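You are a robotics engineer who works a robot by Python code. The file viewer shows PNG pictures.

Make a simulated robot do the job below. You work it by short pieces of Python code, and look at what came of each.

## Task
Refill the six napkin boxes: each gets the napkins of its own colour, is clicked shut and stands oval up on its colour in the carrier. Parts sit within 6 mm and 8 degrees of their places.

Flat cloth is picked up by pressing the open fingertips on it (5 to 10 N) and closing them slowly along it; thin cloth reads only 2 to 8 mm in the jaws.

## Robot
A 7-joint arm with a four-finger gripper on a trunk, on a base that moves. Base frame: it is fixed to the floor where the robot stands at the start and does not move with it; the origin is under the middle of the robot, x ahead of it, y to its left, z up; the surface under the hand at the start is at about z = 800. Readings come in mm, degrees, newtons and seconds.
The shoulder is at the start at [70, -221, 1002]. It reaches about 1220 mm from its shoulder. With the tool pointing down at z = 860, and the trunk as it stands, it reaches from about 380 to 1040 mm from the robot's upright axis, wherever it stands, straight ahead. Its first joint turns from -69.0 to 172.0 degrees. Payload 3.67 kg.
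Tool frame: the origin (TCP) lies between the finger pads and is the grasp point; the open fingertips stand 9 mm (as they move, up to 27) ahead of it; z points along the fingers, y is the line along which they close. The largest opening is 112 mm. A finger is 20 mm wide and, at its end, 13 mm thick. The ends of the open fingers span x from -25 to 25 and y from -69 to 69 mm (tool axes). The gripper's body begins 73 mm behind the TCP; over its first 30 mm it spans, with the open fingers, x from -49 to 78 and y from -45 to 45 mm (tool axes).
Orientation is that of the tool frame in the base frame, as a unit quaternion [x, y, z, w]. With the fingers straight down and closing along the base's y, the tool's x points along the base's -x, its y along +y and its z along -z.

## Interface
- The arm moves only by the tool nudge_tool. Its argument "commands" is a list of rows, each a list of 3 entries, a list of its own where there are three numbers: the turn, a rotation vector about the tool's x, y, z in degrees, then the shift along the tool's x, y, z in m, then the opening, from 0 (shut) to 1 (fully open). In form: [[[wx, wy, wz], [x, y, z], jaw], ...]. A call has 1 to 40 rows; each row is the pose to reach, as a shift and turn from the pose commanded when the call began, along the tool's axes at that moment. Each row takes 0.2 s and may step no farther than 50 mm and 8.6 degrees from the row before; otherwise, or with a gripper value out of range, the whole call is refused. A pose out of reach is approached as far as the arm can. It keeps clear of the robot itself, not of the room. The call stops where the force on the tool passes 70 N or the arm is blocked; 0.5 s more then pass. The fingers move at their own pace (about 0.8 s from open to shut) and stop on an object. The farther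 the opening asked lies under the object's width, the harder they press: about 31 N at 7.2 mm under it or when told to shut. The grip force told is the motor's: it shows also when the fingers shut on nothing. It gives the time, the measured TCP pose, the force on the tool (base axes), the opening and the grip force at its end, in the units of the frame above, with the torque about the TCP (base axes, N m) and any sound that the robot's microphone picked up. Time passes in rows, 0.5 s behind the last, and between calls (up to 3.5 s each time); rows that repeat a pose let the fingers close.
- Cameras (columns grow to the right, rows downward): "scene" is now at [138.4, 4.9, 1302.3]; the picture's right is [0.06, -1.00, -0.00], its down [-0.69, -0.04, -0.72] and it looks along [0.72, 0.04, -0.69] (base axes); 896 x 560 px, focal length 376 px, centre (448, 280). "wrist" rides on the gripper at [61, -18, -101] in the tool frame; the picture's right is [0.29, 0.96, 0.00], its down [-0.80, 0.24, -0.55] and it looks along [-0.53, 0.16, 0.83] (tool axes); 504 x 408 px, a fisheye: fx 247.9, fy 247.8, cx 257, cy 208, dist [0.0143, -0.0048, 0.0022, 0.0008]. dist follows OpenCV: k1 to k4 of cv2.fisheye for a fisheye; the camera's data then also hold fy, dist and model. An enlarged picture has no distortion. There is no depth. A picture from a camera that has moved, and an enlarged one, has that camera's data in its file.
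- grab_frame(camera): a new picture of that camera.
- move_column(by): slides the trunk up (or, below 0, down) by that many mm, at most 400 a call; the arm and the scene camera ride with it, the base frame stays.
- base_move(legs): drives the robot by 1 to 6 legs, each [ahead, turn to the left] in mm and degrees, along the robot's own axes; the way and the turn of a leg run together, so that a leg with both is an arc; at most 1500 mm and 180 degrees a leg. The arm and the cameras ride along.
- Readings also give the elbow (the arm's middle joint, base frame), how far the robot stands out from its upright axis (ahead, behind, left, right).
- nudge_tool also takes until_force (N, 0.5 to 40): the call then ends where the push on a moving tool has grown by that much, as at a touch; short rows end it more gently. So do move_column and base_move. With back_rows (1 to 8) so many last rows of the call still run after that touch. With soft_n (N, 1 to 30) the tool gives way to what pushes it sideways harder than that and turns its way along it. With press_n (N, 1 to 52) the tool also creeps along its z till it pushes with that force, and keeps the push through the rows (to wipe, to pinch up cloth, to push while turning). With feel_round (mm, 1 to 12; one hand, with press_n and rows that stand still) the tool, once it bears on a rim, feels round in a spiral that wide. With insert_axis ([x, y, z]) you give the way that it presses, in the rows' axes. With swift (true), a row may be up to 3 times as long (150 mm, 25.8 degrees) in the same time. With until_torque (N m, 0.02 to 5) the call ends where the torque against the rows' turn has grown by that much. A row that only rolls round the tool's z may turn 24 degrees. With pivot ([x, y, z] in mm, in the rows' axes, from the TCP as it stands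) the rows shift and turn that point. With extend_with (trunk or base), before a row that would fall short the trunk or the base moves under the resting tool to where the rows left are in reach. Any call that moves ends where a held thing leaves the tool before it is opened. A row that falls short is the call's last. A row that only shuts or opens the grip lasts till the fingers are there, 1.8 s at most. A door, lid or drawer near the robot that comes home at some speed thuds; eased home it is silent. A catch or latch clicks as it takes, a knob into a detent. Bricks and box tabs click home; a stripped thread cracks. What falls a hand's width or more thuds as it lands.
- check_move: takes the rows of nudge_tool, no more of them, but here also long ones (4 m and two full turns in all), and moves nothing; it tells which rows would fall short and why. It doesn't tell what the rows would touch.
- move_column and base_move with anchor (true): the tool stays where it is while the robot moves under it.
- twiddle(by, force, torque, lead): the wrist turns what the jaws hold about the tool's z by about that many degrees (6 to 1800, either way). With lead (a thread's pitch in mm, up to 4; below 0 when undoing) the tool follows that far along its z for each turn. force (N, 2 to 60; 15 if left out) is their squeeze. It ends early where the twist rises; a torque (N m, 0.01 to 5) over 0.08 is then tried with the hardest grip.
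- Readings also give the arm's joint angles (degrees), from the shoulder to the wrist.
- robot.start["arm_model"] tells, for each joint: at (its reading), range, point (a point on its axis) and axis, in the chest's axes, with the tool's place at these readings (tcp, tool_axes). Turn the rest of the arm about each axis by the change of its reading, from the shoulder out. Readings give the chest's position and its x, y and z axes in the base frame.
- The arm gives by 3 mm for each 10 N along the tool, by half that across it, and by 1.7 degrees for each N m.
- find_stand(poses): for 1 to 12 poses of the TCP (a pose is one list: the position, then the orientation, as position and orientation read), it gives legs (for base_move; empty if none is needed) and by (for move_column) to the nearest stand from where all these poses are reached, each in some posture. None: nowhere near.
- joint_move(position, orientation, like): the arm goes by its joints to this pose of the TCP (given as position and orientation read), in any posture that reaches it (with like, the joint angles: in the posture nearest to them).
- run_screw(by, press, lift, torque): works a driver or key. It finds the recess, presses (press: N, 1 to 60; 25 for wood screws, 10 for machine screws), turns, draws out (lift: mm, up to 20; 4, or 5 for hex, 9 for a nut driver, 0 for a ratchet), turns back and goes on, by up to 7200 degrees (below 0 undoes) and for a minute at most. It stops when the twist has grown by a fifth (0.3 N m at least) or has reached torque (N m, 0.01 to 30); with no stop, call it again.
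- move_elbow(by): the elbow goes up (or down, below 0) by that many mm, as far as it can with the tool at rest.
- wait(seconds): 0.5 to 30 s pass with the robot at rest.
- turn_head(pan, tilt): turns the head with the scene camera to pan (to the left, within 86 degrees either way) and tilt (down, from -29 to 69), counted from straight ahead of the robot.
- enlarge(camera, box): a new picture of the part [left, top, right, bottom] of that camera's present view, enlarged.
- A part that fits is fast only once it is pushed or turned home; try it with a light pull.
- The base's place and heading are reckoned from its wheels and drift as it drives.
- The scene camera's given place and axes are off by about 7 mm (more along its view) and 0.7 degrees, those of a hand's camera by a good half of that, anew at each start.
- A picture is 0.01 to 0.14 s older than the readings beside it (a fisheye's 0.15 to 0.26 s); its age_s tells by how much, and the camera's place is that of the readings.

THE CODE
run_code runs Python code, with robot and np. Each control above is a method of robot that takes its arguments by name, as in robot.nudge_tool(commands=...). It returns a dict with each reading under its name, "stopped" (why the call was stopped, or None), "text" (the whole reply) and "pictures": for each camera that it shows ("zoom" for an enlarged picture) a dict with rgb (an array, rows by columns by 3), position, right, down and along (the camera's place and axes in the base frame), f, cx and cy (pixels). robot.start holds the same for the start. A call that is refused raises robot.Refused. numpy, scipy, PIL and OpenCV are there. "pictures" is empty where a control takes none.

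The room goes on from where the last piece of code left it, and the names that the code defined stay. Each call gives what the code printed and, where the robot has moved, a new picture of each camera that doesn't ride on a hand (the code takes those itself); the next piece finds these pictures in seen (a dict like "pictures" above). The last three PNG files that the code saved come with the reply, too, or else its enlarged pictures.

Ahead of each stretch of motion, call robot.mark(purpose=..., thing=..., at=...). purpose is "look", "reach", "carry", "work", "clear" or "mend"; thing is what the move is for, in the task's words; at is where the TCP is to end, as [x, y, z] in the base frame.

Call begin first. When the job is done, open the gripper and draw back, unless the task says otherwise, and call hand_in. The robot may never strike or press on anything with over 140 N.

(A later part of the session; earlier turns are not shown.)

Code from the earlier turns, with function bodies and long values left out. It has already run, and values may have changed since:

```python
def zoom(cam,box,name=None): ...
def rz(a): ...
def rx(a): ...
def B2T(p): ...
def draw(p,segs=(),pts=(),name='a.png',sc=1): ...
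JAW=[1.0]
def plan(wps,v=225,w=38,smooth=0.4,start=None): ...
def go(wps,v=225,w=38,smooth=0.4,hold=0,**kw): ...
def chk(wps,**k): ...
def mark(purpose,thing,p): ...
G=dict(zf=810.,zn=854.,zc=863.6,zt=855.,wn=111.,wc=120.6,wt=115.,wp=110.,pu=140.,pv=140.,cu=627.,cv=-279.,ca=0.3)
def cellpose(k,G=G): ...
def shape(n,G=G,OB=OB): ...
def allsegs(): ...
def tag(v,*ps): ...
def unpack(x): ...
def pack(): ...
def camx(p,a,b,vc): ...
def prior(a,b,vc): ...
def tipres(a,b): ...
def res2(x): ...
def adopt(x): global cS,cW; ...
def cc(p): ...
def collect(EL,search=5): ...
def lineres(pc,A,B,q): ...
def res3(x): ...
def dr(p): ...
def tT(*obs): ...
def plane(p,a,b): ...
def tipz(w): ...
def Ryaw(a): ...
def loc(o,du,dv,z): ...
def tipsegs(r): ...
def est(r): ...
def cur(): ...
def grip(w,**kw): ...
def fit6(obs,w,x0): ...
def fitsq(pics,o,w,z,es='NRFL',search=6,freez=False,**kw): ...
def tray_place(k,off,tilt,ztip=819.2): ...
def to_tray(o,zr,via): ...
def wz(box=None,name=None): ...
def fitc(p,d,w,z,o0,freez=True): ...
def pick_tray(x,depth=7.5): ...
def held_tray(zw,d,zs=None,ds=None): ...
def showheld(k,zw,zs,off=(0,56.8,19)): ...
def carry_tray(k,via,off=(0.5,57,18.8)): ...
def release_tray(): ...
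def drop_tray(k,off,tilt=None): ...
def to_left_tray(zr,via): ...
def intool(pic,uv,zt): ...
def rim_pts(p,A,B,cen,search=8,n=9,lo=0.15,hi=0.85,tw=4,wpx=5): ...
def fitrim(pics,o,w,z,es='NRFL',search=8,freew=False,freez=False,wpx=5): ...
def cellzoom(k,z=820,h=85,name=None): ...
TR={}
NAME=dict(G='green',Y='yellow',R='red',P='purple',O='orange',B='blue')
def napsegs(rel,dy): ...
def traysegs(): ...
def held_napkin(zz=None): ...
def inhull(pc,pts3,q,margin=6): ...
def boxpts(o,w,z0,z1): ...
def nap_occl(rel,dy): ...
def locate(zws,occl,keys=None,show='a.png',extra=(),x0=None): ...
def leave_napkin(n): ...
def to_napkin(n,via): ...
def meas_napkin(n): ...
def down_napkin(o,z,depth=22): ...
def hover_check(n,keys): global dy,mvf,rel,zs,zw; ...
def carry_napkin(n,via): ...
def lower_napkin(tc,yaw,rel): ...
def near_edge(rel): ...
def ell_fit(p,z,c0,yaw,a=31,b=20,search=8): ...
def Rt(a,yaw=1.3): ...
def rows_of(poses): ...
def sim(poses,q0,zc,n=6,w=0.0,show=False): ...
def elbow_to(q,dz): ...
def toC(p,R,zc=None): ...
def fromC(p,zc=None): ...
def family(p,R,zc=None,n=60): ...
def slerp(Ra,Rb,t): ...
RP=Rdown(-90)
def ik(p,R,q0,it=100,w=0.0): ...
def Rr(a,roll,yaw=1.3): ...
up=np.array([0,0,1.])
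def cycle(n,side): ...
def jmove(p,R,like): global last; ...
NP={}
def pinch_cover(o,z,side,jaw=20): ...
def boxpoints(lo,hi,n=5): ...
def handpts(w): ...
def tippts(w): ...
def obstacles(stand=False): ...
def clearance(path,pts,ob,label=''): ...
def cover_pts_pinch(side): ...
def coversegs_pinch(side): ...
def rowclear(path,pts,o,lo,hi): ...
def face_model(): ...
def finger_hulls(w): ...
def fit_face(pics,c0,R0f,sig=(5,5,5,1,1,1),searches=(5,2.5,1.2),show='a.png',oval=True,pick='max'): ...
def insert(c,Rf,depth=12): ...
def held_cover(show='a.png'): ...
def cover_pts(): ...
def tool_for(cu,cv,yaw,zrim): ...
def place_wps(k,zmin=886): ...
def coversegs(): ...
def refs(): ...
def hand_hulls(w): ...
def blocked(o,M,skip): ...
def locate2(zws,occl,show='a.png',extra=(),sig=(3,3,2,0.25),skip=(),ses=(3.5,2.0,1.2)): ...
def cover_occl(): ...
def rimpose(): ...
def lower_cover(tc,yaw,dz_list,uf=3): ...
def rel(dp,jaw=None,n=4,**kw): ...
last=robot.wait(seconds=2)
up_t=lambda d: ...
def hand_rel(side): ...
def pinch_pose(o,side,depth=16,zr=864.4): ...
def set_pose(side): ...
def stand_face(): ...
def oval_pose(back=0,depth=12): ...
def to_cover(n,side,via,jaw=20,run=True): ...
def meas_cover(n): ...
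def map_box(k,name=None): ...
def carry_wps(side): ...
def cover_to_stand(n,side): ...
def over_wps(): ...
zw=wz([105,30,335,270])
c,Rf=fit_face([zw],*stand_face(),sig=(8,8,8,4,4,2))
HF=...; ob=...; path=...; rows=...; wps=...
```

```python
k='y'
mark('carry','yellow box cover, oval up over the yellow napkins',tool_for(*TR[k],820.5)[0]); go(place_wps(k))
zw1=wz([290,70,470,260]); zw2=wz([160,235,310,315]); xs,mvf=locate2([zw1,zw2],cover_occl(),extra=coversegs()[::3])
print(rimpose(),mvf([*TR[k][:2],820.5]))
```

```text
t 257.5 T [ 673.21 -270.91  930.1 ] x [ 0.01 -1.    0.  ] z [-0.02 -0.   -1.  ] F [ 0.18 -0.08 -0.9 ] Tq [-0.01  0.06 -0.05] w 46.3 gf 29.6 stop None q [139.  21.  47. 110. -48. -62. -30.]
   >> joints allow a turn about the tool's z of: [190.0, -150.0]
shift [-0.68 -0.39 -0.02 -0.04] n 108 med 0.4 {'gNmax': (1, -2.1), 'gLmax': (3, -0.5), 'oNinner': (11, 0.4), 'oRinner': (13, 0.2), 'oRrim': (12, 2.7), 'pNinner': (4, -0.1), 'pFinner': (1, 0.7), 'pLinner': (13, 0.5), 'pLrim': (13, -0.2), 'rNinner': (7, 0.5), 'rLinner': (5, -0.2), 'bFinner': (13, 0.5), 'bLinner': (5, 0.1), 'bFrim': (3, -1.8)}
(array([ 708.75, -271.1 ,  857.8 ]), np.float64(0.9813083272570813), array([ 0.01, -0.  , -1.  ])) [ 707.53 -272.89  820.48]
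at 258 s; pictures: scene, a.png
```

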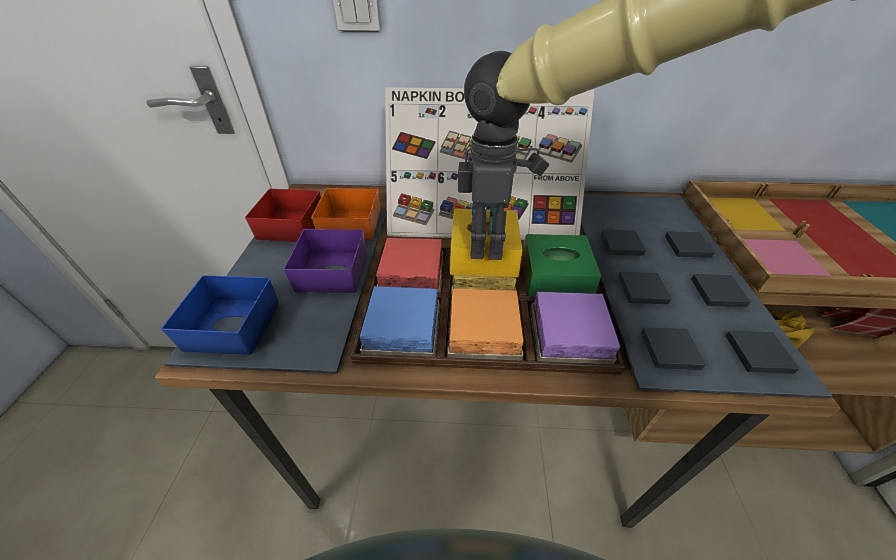

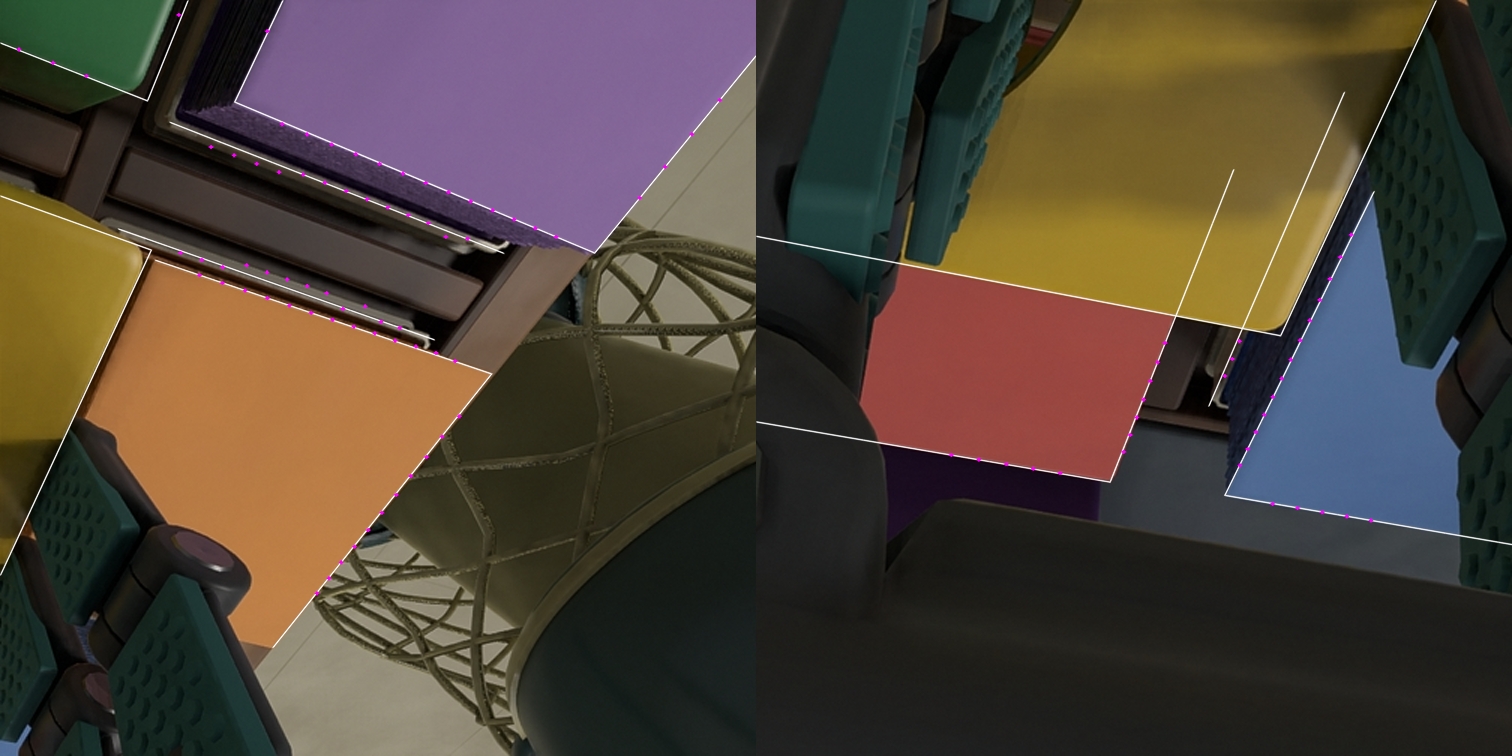

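```python
tc=mvf([*TR[k][:2],820.5]); yw=TR[k][2]+xs[3]
lower_cover(tc,yw,[(33,12),(25,20),(3,25)])
zw1=wz([290,70,470,260]); zw2=wz([160,235,310,315]); xs,mvf=locate2([zw1,zw2],cover_occl(),extra=coversegs()[::3])
print(rimpose(),mvf([*TR[k][:2],820.5]))
zs=cellzoom(k,850,95); draw(cc(zs),coversegs()[::3],name='b.png')
```

```text
t 259.9 T [ 672.15 -275.36  895.2 ] x [ 0.03 -1.   -0.  ] z [-0.02  0.   -1.  ] F [ 0.45  0.02 -1.6 ] Tq [-0.01  0.    0.03] w 46.3 gf 30.1 stop None q [138.  20.  45. 112. -50. -58. -30.]
   >> joints allow a turn about the tool's z of: [190.0, -150.0]
rim over base rim [-0.05 -1.55  2.49] (np.float64(1.550675012590578), array([ 0.,  0., -1.]))
shift [-0.42 -1.34 -0.63  0.03] n 105 med 0.42 {'gLmax': (3, -0.5), 'oNinner': (13, 0.1), 'oRinner': (13, 0.4), 'oFinner': (3, 0.0), 'oLinner': (1, -0.1), 'oRrim': (13, -0.4), 'pFinner': (1, 0.2), 'pLinner': (13, 0.5), 'pLrim': (13, 1.3), 'rNinner': (10, -0.0), 'bFinner': (10, 0.3), 'bFrim': (8, -2.1)}
(array([ 707.48, -274.45,  822.97]), np.float64(1.550675012590578), array([ 0.,  0., -1.])) [ 707.78 -273.8   819.87]
at 260 s; pictures: scene, a.png, b.png
```

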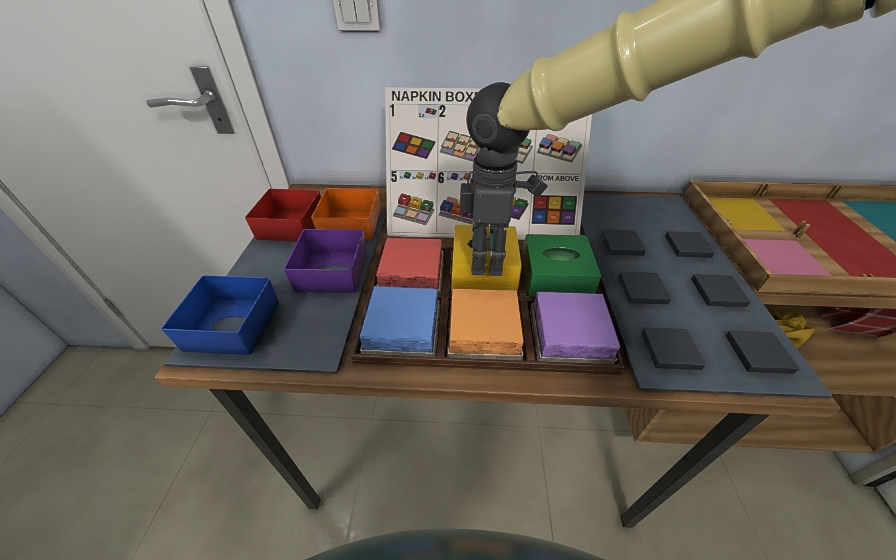

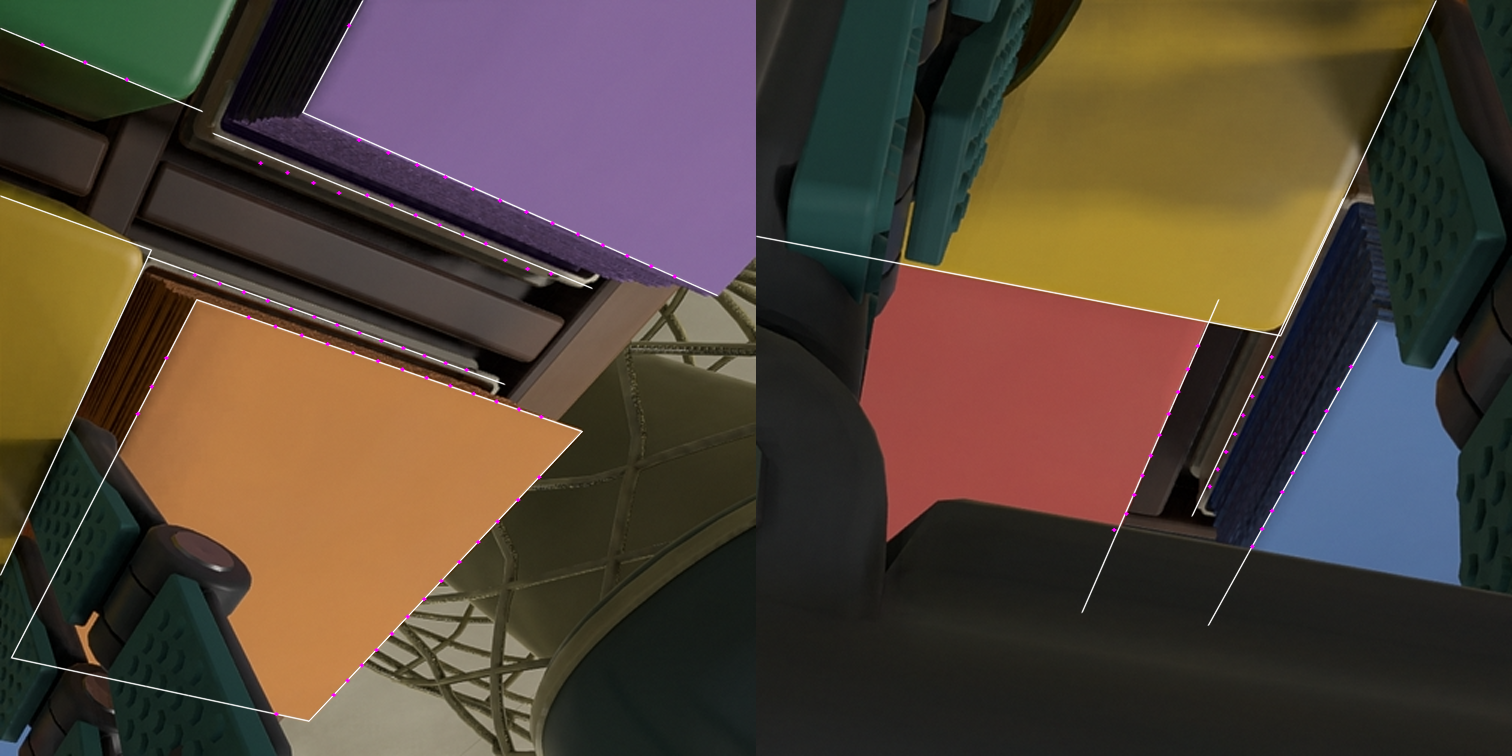

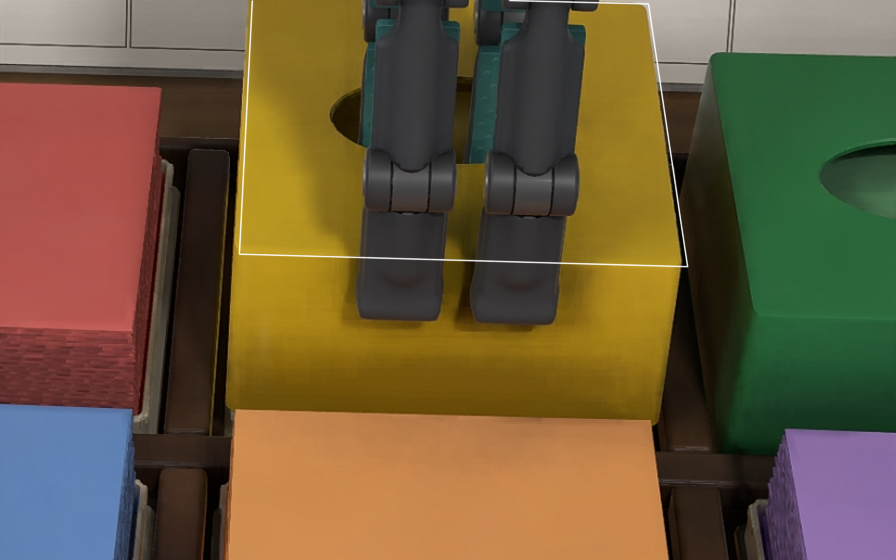

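```python
tc=mvf([*TR[k][:2],820.5]); yw=TR[k][2]+xs[3]
mark('work','yellow box cover, down onto its base',tool_for(tc[0],tc[1],yw,tc[2]-11)[0])
lower_cover(tc,yw,[(1.8,5),(-11,10)],uf=6)
zs=cellzoom(k,850,95); draw(cc(zs),coversegs()[::3],name='b.png')
```

```text
t 261.6 T [ 672.25 -273.87  893.8 ] x [ 0.01 -1.   -0.  ] z [-0.02  0.   -1.  ] F [0.21 0.24 1.1 ] Tq [-0.12  0.06  0.  ] w 46.3 gf 29.8 stop stopped in row 6: the force on the tool changed by as much as was asked; the commanded pose now lies on the row's line, as far along as the tool got q [137.  20.  45. 112. -50. -58. -30.]
   >> joints allow a turn about the tool's z of: [190.0, -150.0]
   >> stopped in row 6: the force on the tool changed by as much as was asked; the commanded pose now lies on the row's line, as far along as the tool got
rim over base rim [-0.55  0.69  0.56] (np.float64(0.9808752223949873), array([-0., -0., -1.]))
at 262 s; pictures: scene, b.png
```

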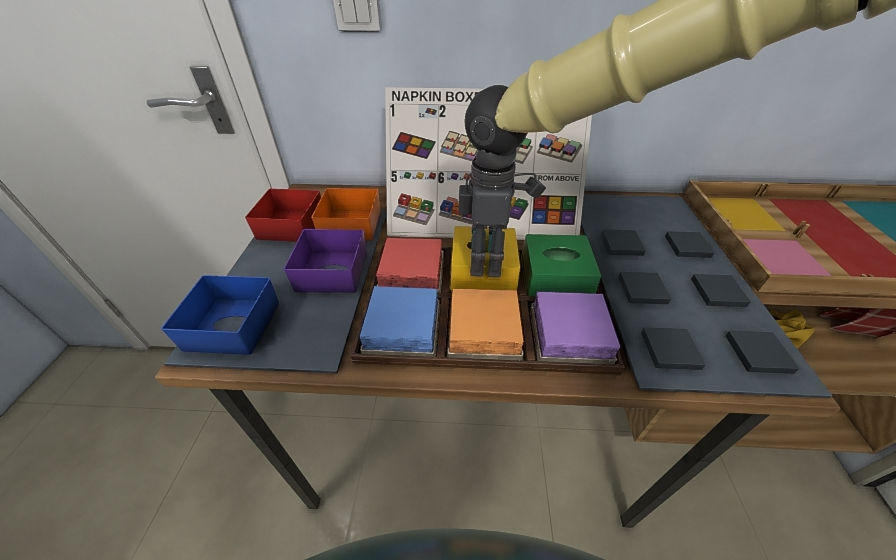

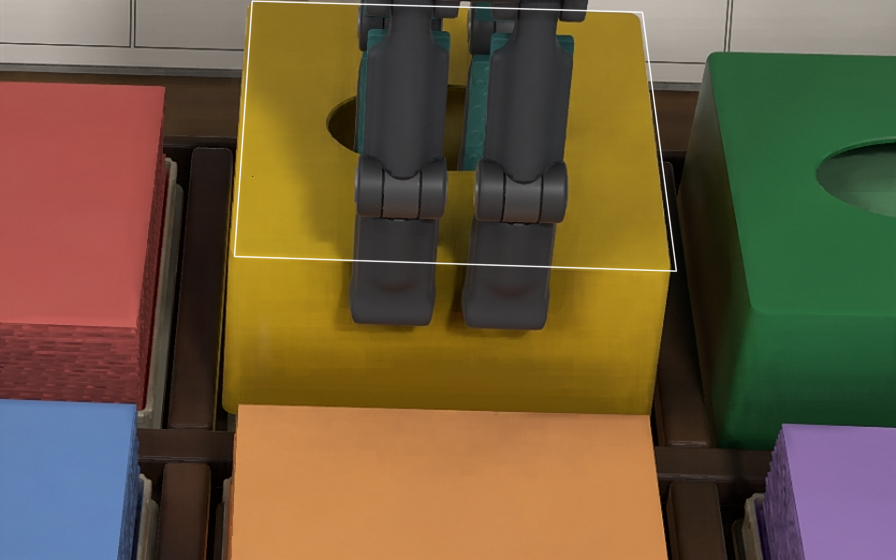

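```python
zw1=wz([290,70,470,260]); zw2=wz([160,235,310,315]); xs,mvf=locate2([zw1,zw2],cover_occl(),extra=coversegs()[::3])
print(rimpose(),mvf([*TR[k][:2],820.5]),TR[k][2]+xs[3])
r=robot.wait(seconds=0.5); print(r['text']); print(B2T(r['force']),B2T(r['wrist_torque']))
```

```text
shift [-0.64 -1.17  1.62 -0.02] n 104 med 0.4 {'gLmax': (3, -0.2), 'oNinner': (13, 0.2), 'oRinner': (13, 0.4), 'oFinner': (3, 0.2), 'oLinner': (2, -0.1), 'oRrim': (13, -0.7), 'pLinner': (13, 0.6), 'pLrim': (13, -0.5), 'rNinner': (9, 0.0), 'rLinner': (1, -1.5), 'bFinner': (9, 0.5), 'bFrim': (8, -2.1)}
(array([ 707.23, -273.11,  820.43]), np.float64(0.9808752223949873), array([-0., -0., -1.])) [ 707.56 -273.67  822.12] 1.1471604861540503
t: 262.1
position: [725.7, 16.9, 893.7]
orientation: [0.84, -0.542, -0.007, 0.009]
force: [0.0, 1.3, 1.7]
mean force: [0.12, 0.6, 1.49]
wrist_torque: [-0.11, 0.02, 0.03]
gripper_width: 46.3
grip_force: 30.2
joint angles: [137.3, 19.7, 45.0, 111.5, -49.6, -58.1, -29.8]
elbow: [664.3, -393.5, 1349.9]
trunk travel left (down, up): [-452.0, 388.0]
robot x, y, heading: [124.9, -228.6, 23.7]
stands out: [714.0, 280.0, 300.0, 462.0]
chest position: [126.4, -224.9, 1002.6]
chest axes: [[0.9165, 0.4001, -0.0001], [-0.4001, 0.9165, 0.0003], [0.0002, -0.0002, 1.0]]
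head pan, tilt: [3.3, 43.6]
[0.52 1.19 1.7 ] [-0.09  0.06  0.03]
at 262 s; pictures: scene, a.png
```

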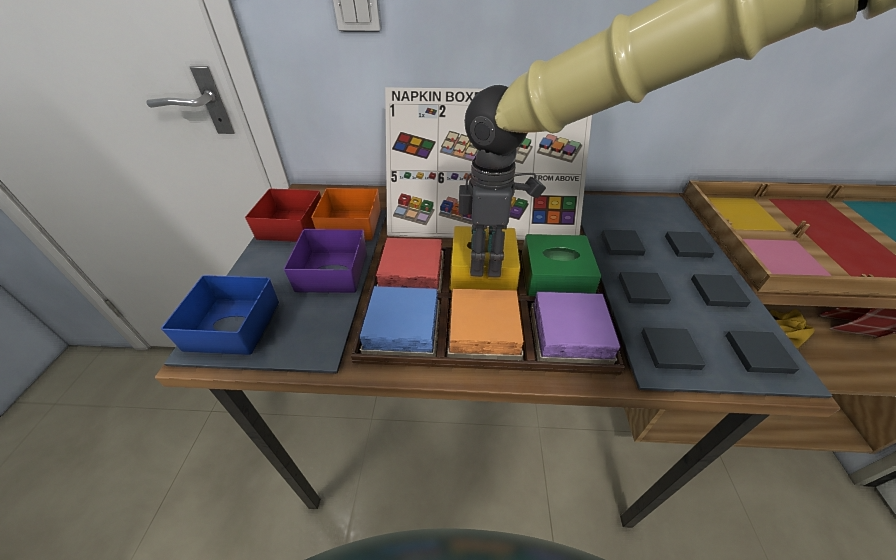

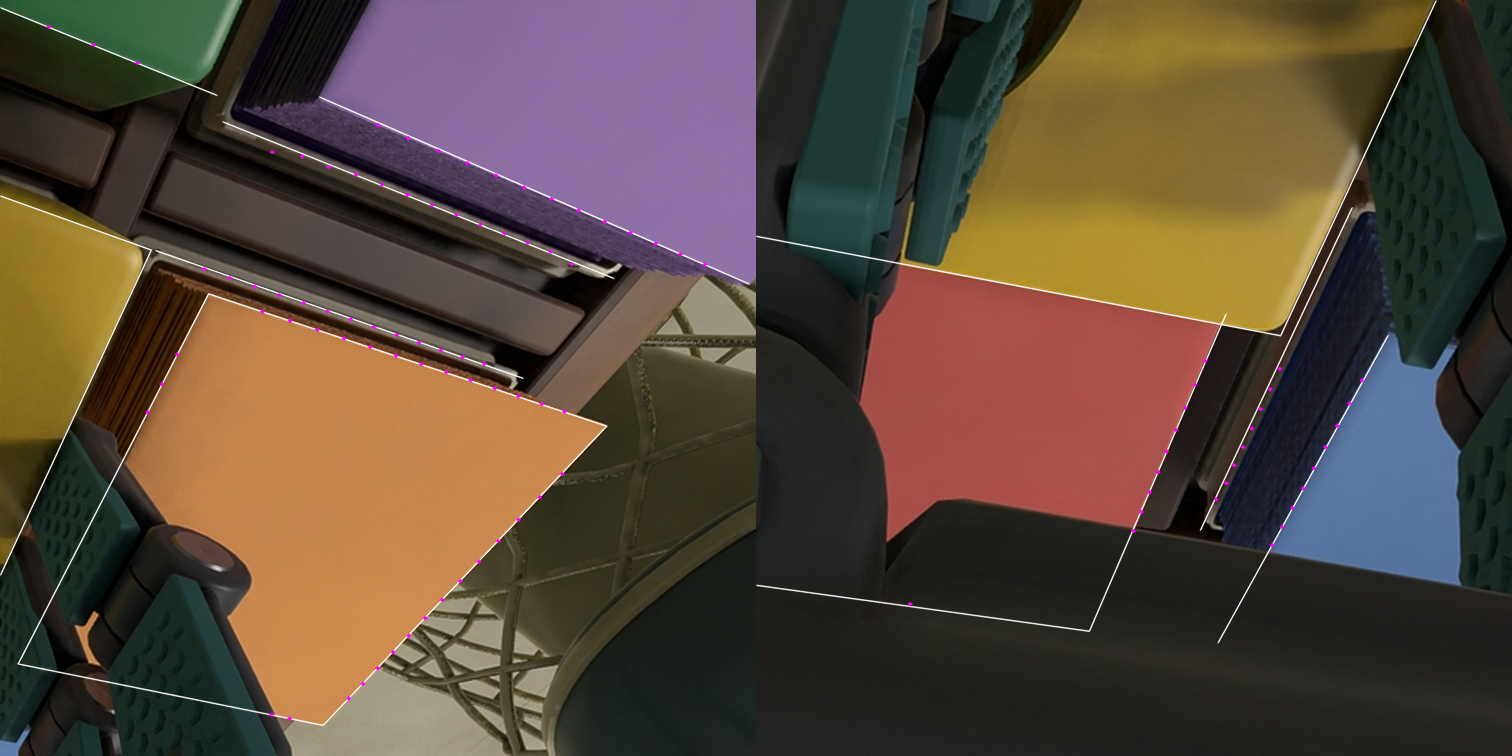

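```python
for kk in TR: print(kk,TR[kk],cellpose(kk),TR[kk]-cellpose(kk),NP[kk])
zz=wz([270,85,350,165],'b.png')
zs=cellzoom('y',830,85,'c.png')
```

```text
r [ 702.01 -133.21    1.36] [ 704.83 -132.27    1.15] [-2.83 -0.95  0.21] [ 702.5  -133.54    0.51]
y [ 708.2  -272.48    1.17] [ 707.64 -272.44    1.15] [ 0.56 -0.05  0.02] [ 707.19 -271.98    1.67]
g [ 709.6  -410.28    1.1 ] [ 710.45 -412.61    1.15] [-0.86  2.32 -0.05] [ 709.21 -410.66    1.47]
b [ 564.83 -137.23    1.02] [ 564.82 -135.07    1.15] [ 0.01 -2.15 -0.13] [ 563.72 -137.37    0.52]
o [ 568.   -274.58    1.45] [ 567.63 -275.24    1.15] [0.37 0.66 0.3 ] [ 568.01 -274.43    1.75]
p [ 569.75 -416.88    1.36] [ 570.44 -415.41    1.15] [-0.68 -1.47  0.21] [ 569.94 -417.59    0.93]
at 262 s; pictures: b.png, c.png
```

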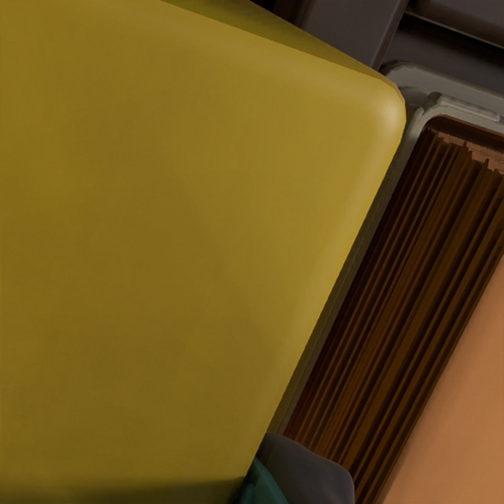

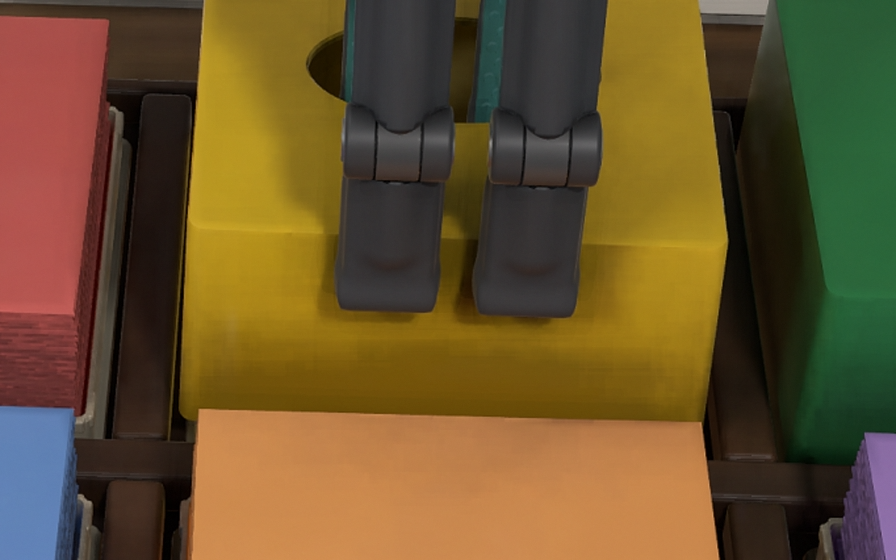

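```python
p,R=cur()
go([(p+[0.2,-0.5,1.4],None,None,8),(p+[0.3,-1.4,1.2],None,None,6),(p+[0.3,-1.4,-10.5],None,None,10)],smooth=0.2,until_force=6)
print(rimpose())
```

```text
t 263.9 T [ 672.05 -273.57  892.4 ] x [ 0.01 -1.   -0.  ] z [-0.02  0.   -1.  ] F [-0.42  0.29  0.5 ] Tq [-0.07  0.09  0.01] w 46.3 gf 29.7 stop stopped in row 7: the force on the tool changed by as much as was asked; the commanded pose now lies on the row's line, as far along as the tool got q [137.  20.  45. 112. -50. -58. -30.]
   >> joints allow a turn about the tool's z of: [190.0, -150.0]
   >> stopped in row 7: the force on the tool changed by as much as was asked; the commanded pose now lies on the row's line, as far along as the tool got
(array([ 707.43, -273.61,  819.65]), np.float64(0.9808752223949873), array([-0., -0., -1.]))
at 264 s; pictures: scene
```

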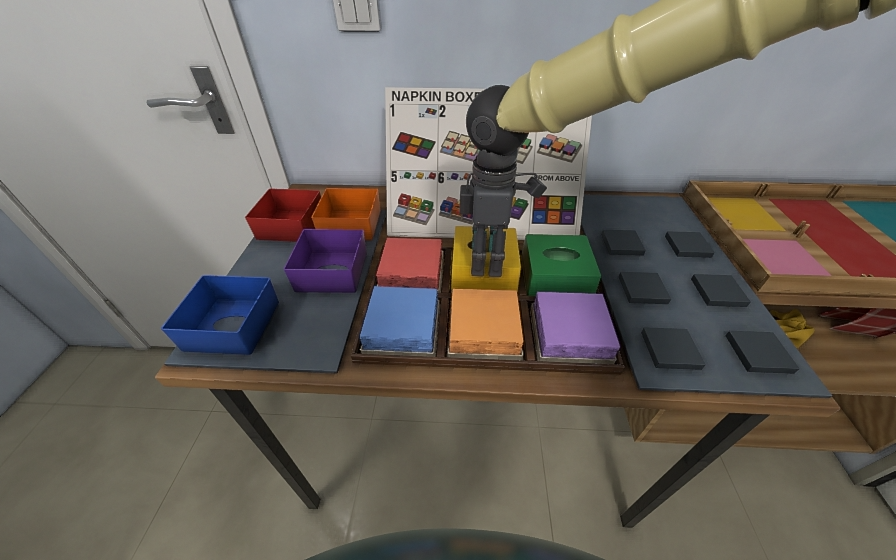

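```python
zw1=wz([290,70,470,260]); zw2=wz([160,235,310,315]); xs,mvf=locate2([zw1,zw2],cover_occl(),extra=coversegs()[::3],show=None)
print(rimpose(),mvf([*TR[k][:2],820.5]),TR[k][2]+xs[3])
zw3=wz([150,60,330,240]); 
img=draw(cc(zw3),coversegs(),name='b.png',sc=2)
```

```text
shift [-0.86 -0.06  1.17 -0.04] n 103 med 0.42 {'gLmax': (3, 0.1), 'oNinner': (13, 0.3), 'oRinner': (13, 0.3), 'oFinner': (3, -0.1), 'oLinner': (1, -0.4), 'oRrim': (13, -0.3), 'pFinner': (1, -0.3), 'pLinner': (13, 0.5), 'pLrim': (13, -0.9), 'rNinner': (8, -0.1), 'bFinner': (9, 0.8), 'bFrim': (9, -1.9)}
(array([ 707.43, -273.61,  819.65]), np.float64(0.9808752223949873), array([-0., -0., -1.])) [ 707.34 -272.57  821.67] 1.1260960798949022
at 264 s; pictures: b.png
```

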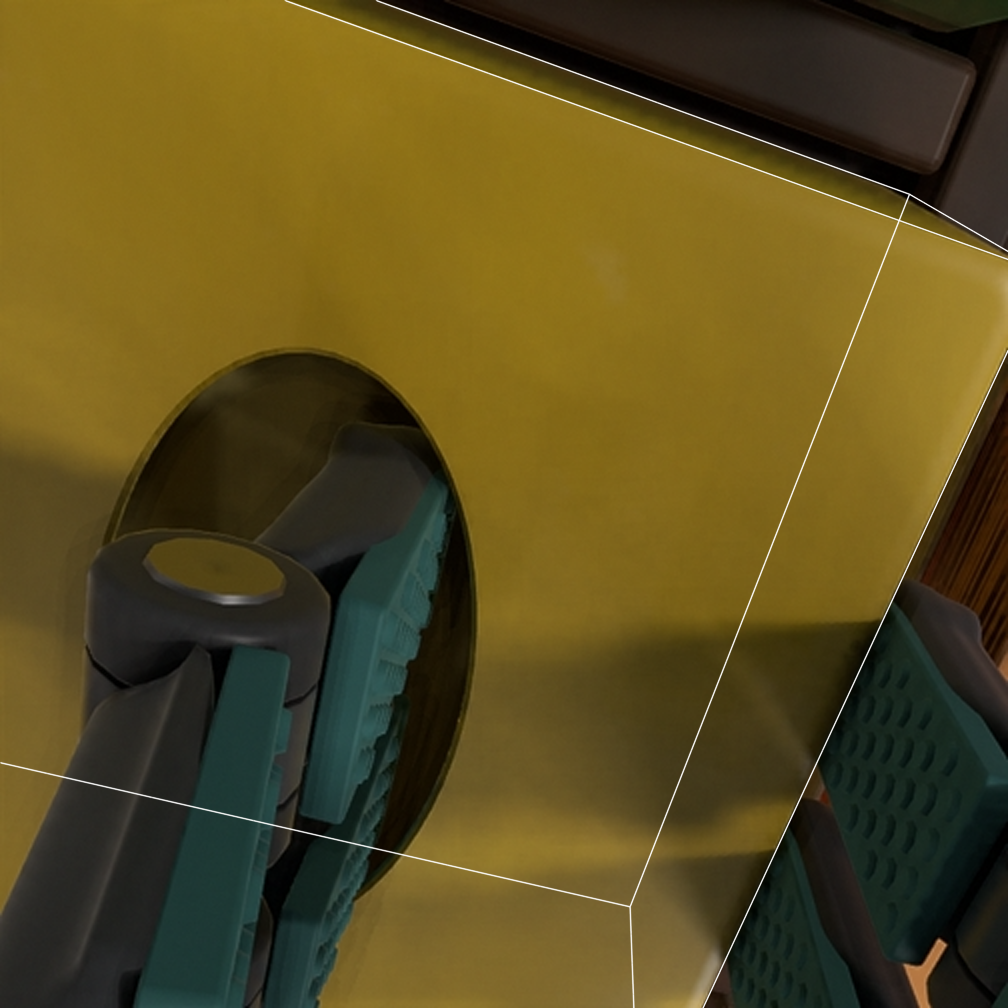

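```python
z1=zoom('scene',[432,270,480,300],'a.png'); z2=zoom('scene',[498,272,546,302],'b.png'); z3=wz([270,60,340,130],'c.png')
print(G)
```

```text
{'zf': 806.7803831427295, 'zn': 863.291329545317, 'zc': 864.4096906372354, 'zt': 847.849614932075, 'wn': 108.94439929453698, 'wc': 120.3914143364117, 'wt': 115.49761427079287, 'wp': 109.99173194924433, 'pu': 140.04237520961337, 'pv': 140.19825851024314, 'cu': 637.6356773593307, 'cv': -273.8379937535222, 'ca': 1.1479517853641203}
at 264 s; pictures: a.png, b.png, c.png
```

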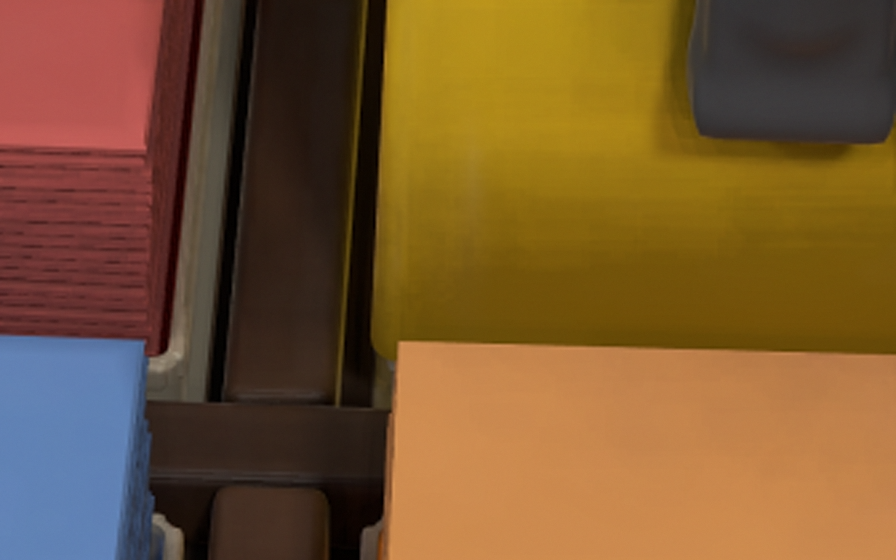

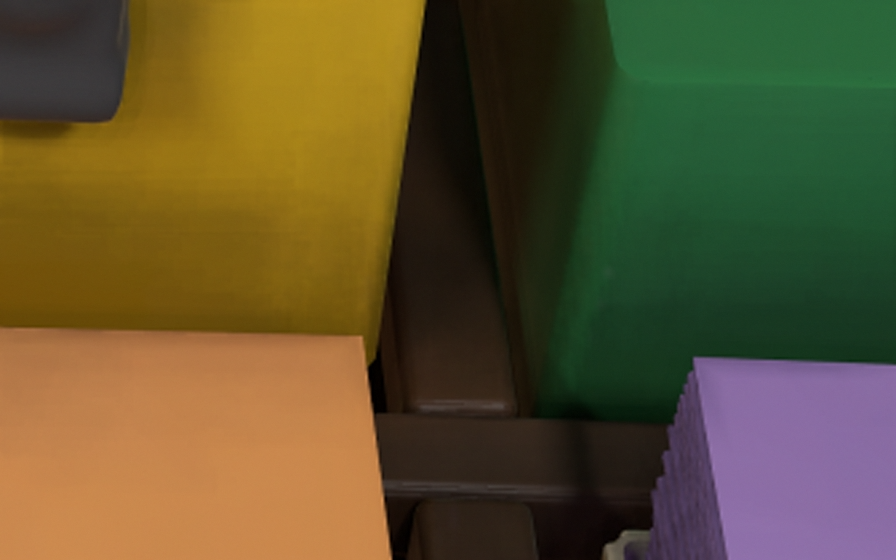

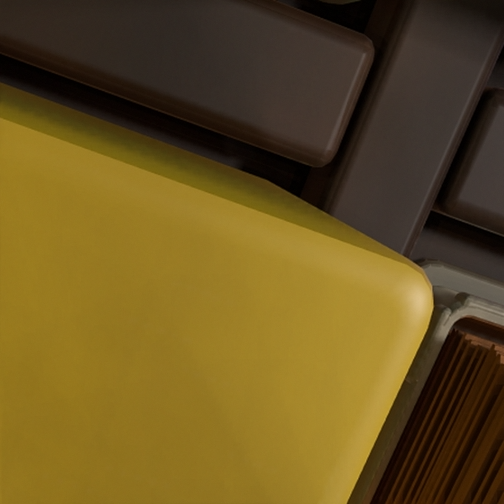

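```python
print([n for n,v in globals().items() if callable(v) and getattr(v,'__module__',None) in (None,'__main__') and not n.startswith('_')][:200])
pc=cc(z3)
def unp(pc,uv,z):
    d=np.array(pc['along'])+np.array(pc['right'])*(uv[0]-pc['cx'])/pc['f']+np.array(pc['down'])*(uv[1]-pc['cy'])/pc['f']
    o=np.array(pc['position']); P=o+d*(z-o[2])/d[2]; return B2T(P)
zz=821.67-2.2
for nm,uv in dict(rail_far=(335,185),rail_far2=(420,0),rail_near=(415,255),rail_near2=(497,35),div_l=(0,62),div_l2=(310,166),div_r=(270,0),div_r2=(365,35),cov_r=(0,86),cov_r2=(265,178)).items(): print(nm,unp(pc,uv,zz))
print(rimpose())
draw(pc,coversegs(),name='a.png',sc=2)
```

```text
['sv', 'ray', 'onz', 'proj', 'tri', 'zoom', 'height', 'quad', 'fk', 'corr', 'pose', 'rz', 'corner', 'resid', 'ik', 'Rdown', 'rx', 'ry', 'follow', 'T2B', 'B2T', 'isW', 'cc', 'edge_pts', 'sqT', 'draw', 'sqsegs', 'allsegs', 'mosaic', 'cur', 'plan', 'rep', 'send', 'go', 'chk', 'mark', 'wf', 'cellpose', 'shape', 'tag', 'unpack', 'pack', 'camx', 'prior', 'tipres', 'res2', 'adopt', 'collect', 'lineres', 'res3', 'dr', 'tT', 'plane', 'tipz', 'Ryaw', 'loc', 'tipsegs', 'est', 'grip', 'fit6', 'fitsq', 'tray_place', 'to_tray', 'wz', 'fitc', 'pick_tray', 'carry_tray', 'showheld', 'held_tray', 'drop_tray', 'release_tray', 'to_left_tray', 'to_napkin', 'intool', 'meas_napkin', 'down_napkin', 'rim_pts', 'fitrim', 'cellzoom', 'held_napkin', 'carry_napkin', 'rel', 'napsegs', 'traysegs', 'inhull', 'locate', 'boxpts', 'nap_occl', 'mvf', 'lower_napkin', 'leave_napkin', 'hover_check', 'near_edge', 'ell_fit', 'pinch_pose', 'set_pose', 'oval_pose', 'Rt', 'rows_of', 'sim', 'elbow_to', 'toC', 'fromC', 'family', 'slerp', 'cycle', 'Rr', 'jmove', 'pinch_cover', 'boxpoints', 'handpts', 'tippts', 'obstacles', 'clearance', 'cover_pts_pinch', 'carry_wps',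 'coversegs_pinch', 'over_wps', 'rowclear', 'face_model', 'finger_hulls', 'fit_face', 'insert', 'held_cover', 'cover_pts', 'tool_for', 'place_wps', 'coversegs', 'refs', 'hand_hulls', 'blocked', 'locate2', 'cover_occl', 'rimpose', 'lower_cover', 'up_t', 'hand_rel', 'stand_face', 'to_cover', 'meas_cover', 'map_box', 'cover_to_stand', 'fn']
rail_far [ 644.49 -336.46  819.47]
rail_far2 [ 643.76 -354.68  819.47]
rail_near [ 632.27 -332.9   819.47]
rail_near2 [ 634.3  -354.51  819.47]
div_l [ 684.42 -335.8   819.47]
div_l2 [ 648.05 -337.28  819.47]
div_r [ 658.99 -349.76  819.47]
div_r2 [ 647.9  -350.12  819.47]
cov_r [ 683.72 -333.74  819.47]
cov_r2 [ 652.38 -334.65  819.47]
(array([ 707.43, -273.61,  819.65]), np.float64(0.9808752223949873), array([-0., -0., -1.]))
at 264 s; pictures: a.png
```

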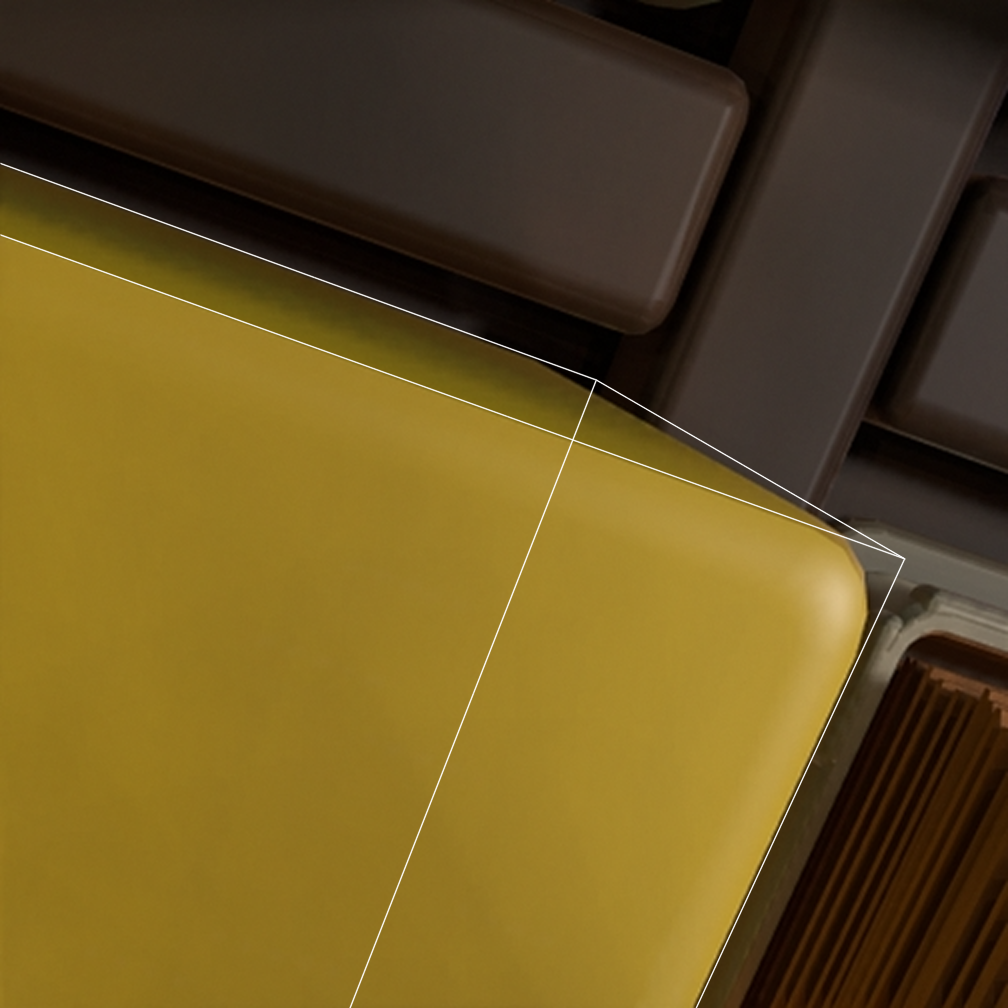

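```python
z1=zoom('scene',[446,280,462,296],'a.png'); pc=cc(z1); print(B2T(pc['position']),z1['rgb'].shape)
from PIL import Image
im=z1['rgb'].astype(float); im=np.clip((im/255)**0.6*255,0,255).astype(np.uint8); Image.fromarray(im).save('b.png')
```

```text
[ 163.92 -243.75 1304.95] (560, 896, 3)
at 264 s; pictures: a.png, b.png
```

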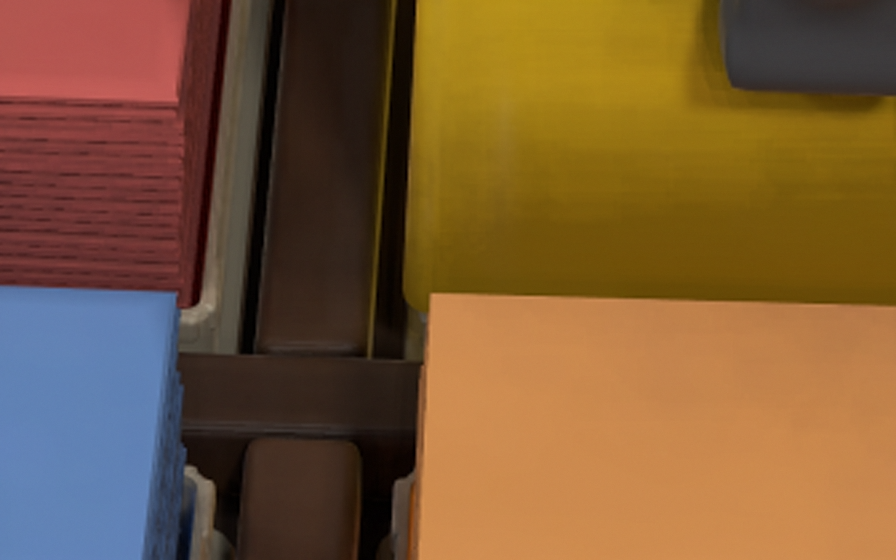

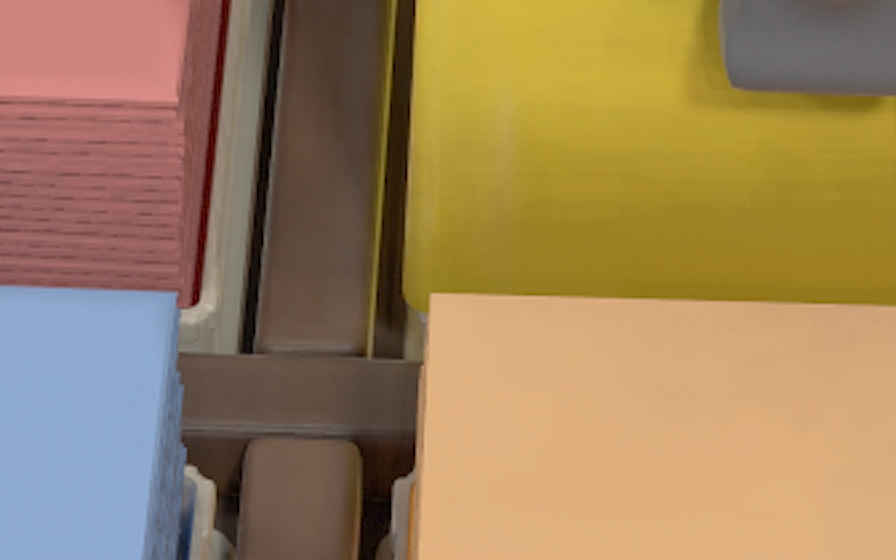

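```python
for nm,uv,z in [('cover left rim',(403.5,285),819),('cover near rim',(430,311),819),('flange left',(405,345),809),('red flange right',(240,340),809),('red rim right',(217,300),820.5),('red rim near',(190,323),820.5),('div right',(375,340),817.5),('div left',(254,340),817.5),('rail far',(390,360),818.3),('rail near',(300,435),818.3)]:
    print(nm,unp(pc,uv,z))
print(TR['r'],TR['y'])
```

```text
cover left rim [ 653.41 -213.56  819.  ]
cover near rim [ 649.41 -216.85  819.  ]
flange left [ 653.64 -213.75  809.  ]
red flange right [ 653.13 -194.6   809.  ]
red rim right [ 648.01 -192.57  820.5 ]
red rim near [ 644.11 -189.84  820.5 ]
div right [ 645.81 -210.8   817.5 ]
div left [ 644.86 -197.03  817.5 ]
rail far [ 641.95 -212.77  818.3 ]
rail near [ 629.5 -203.5  818.3]
[ 702.01 -133.21    1.36] [ 708.2  -272.48    1.17]
at 264 s; pictures: none, as the robot has not moved
```

```python
p,R=cur()
go([(p+[-0.5,0.1,1.4],None,None,8),(p+[-1.5,0.3,1.2],None,None,6),(p+[-1.5,0.3,-9.5],None,None,10)],smooth=0.2,until_force=6)
print(rimpose())
zw1=wz([290,70,470,260]); zw2=wz([160,235,310,315]); xs,mvf=locate2([zw1,zw2],cover_occl(),extra=coversegs()[::3],show=None)
print(rimpose()[0]-mvf([*TR[k][:2],820.5]),TR[k][2]+xs[3])
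z1=zoom('scene',[446,280,462,296],'a.png')
```

```text
t 266.0 T [ 671.35 -272.94  881.2 ] x [ 0.01 -1.   -0.01] z [-0.02  0.   -1.  ] F [-0.71 -0.13  0.5 ] Tq [-0.02  0.02  0.  ] w 46.3 gf 30.5 stop None q [137.  20.  44. 112. -50. -57. -30.]
   >> joints allow a turn about the tool's z of: [180.0, -150.0]
(array([ 706.44, -272.92,  808.55]), np.float64(0.9790420137926789), array([-0.,  0., -1.]))
shift [-1.65 -0.79 -1.04 -0.15] n 109 med 0.57 {'gLmax': (3, -0.1), 'oNinner': (13, 0.3), 'oRinner': (13, 0.1), 'oFinner': (3, 2.7), 'oLinner': (3, 1.2), 'oRrim': (13, -0.9), 'pLinner': (12, 0.4), 'pLrim': (13, -0.6), 'rNinner': (7, -3.1), 'rRinner': (5, 0.6), 'bFinner': (7, 2.7), 'bFrim': (13, -0.1)}
[ -0.12   0.45 -10.91] 1.022158887784237
at 266 s; pictures: scene, a.png
```

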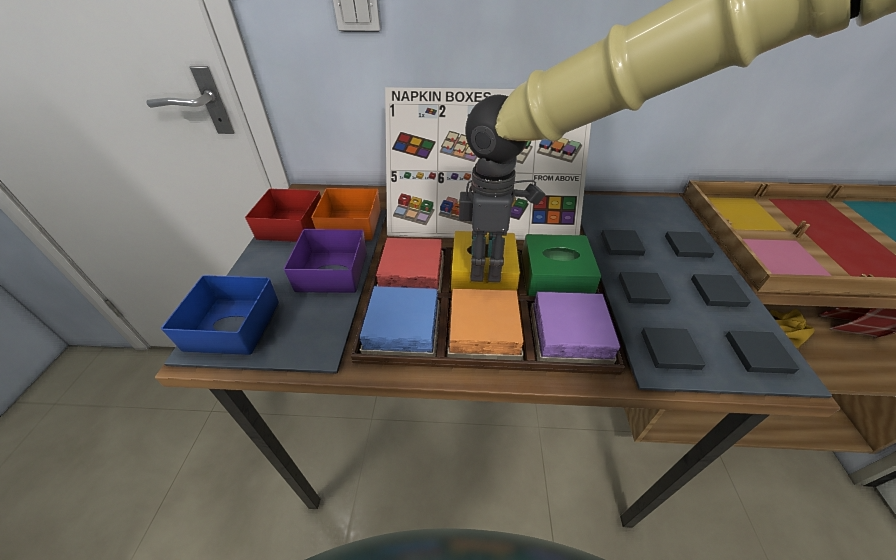

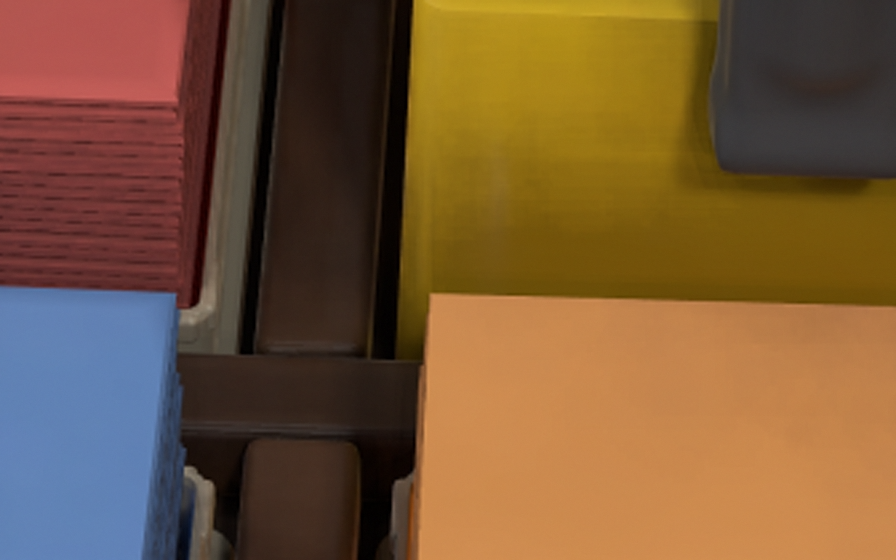

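```python
def press_cover(k,w=54):
    p,R=cur(); cen=p+R@HF[0]; yaw=rimpose()[1]; Rp=rz(yaw)@RP; zt=cen[2]+tipz(w)
    mark('work',NAME[k.upper()]+' box cover, pressed shut',[cen[0],cen[1],zt])
    grip(56)
    go([(p+up*19,None,None,60),(np.array([p[0]+6,p[1],zt+9]),None,None,60),(np.array([cen[0],cen[1],zt+6]),Rp,w,90)],smooth=0.2)
    go([(np.array([cen[0],cen[1],zt-17]),None,None,15)],smooth=0.2,until_force=40)
    JAW[0]=last['gripper_width']/112
    return 'snap' in last['text']
p,R=cur(); print(p,p+R@HF[0],tipz(54),tipz(56),tipz(46))
```

```text
[ 670.9  -273.81  881.04] [ 706.5  -273.    867.15] 25.69200308868943 25.4617023366142 26.422499943308086
at 266 s; pictures: none, as the robot has not moved
```

```python
ok=press_cover('y'); print(ok)
```

```text
t 266.5 T [ 671.58 -273.15  881.2 ] x [ 0.01 -1.   -0.01] z [-0.02  0.   -1.  ] F [-0.1   0.26 -0.9 ] Tq [-0.02 -0.    0.03] w 55.9 gf 0.0 stop None q [137.  20.  44. 112. -50. -57. -30.]
   >> mean force: [-0.11, -0.37, -0.17]
   >> joints allow a turn about the tool's z of: [180.0, -150.0]
t 268.1 T [ 703.82 -272.23  901.  ] x [ 0.02 -1.    0.  ] z [-0. -0. -1.] F [-0.55 -0.52 -0.4 ] Tq [-0.02 -0.01 -0.03] w 53.5 gf 0.0 stop None q [136.  19.  45. 107. -50. -60. -32.]
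   >> joints allow a turn about the tool's z of: [190.0, -150.0]
t 270.9 T [ 710.79 -273.51  894.8 ] x [ 0.02 -1.    0.  ] z [-0. -0. -1.] F [-0.82 -1.39  6.6 ] Tq [-0.04 -0.18 -0.02] w 53.5 gf 0.3 stop stopped in row 10: the force on the tool changed by as much as was asked; the commanded pose now lies on the row's line, as far along as the tool got q [136.  19.  44. 107. -49. -59. -33.]
   >> joints allow a turn about the tool's z of: [180.0, -150.0]
   >> heard: snap
   >> stopped in row 10: the force on the tool changed by as much as was asked; the commanded pose now lies on the row's line, as far along as the tool got
True
at 271 s; pictures: scene
```

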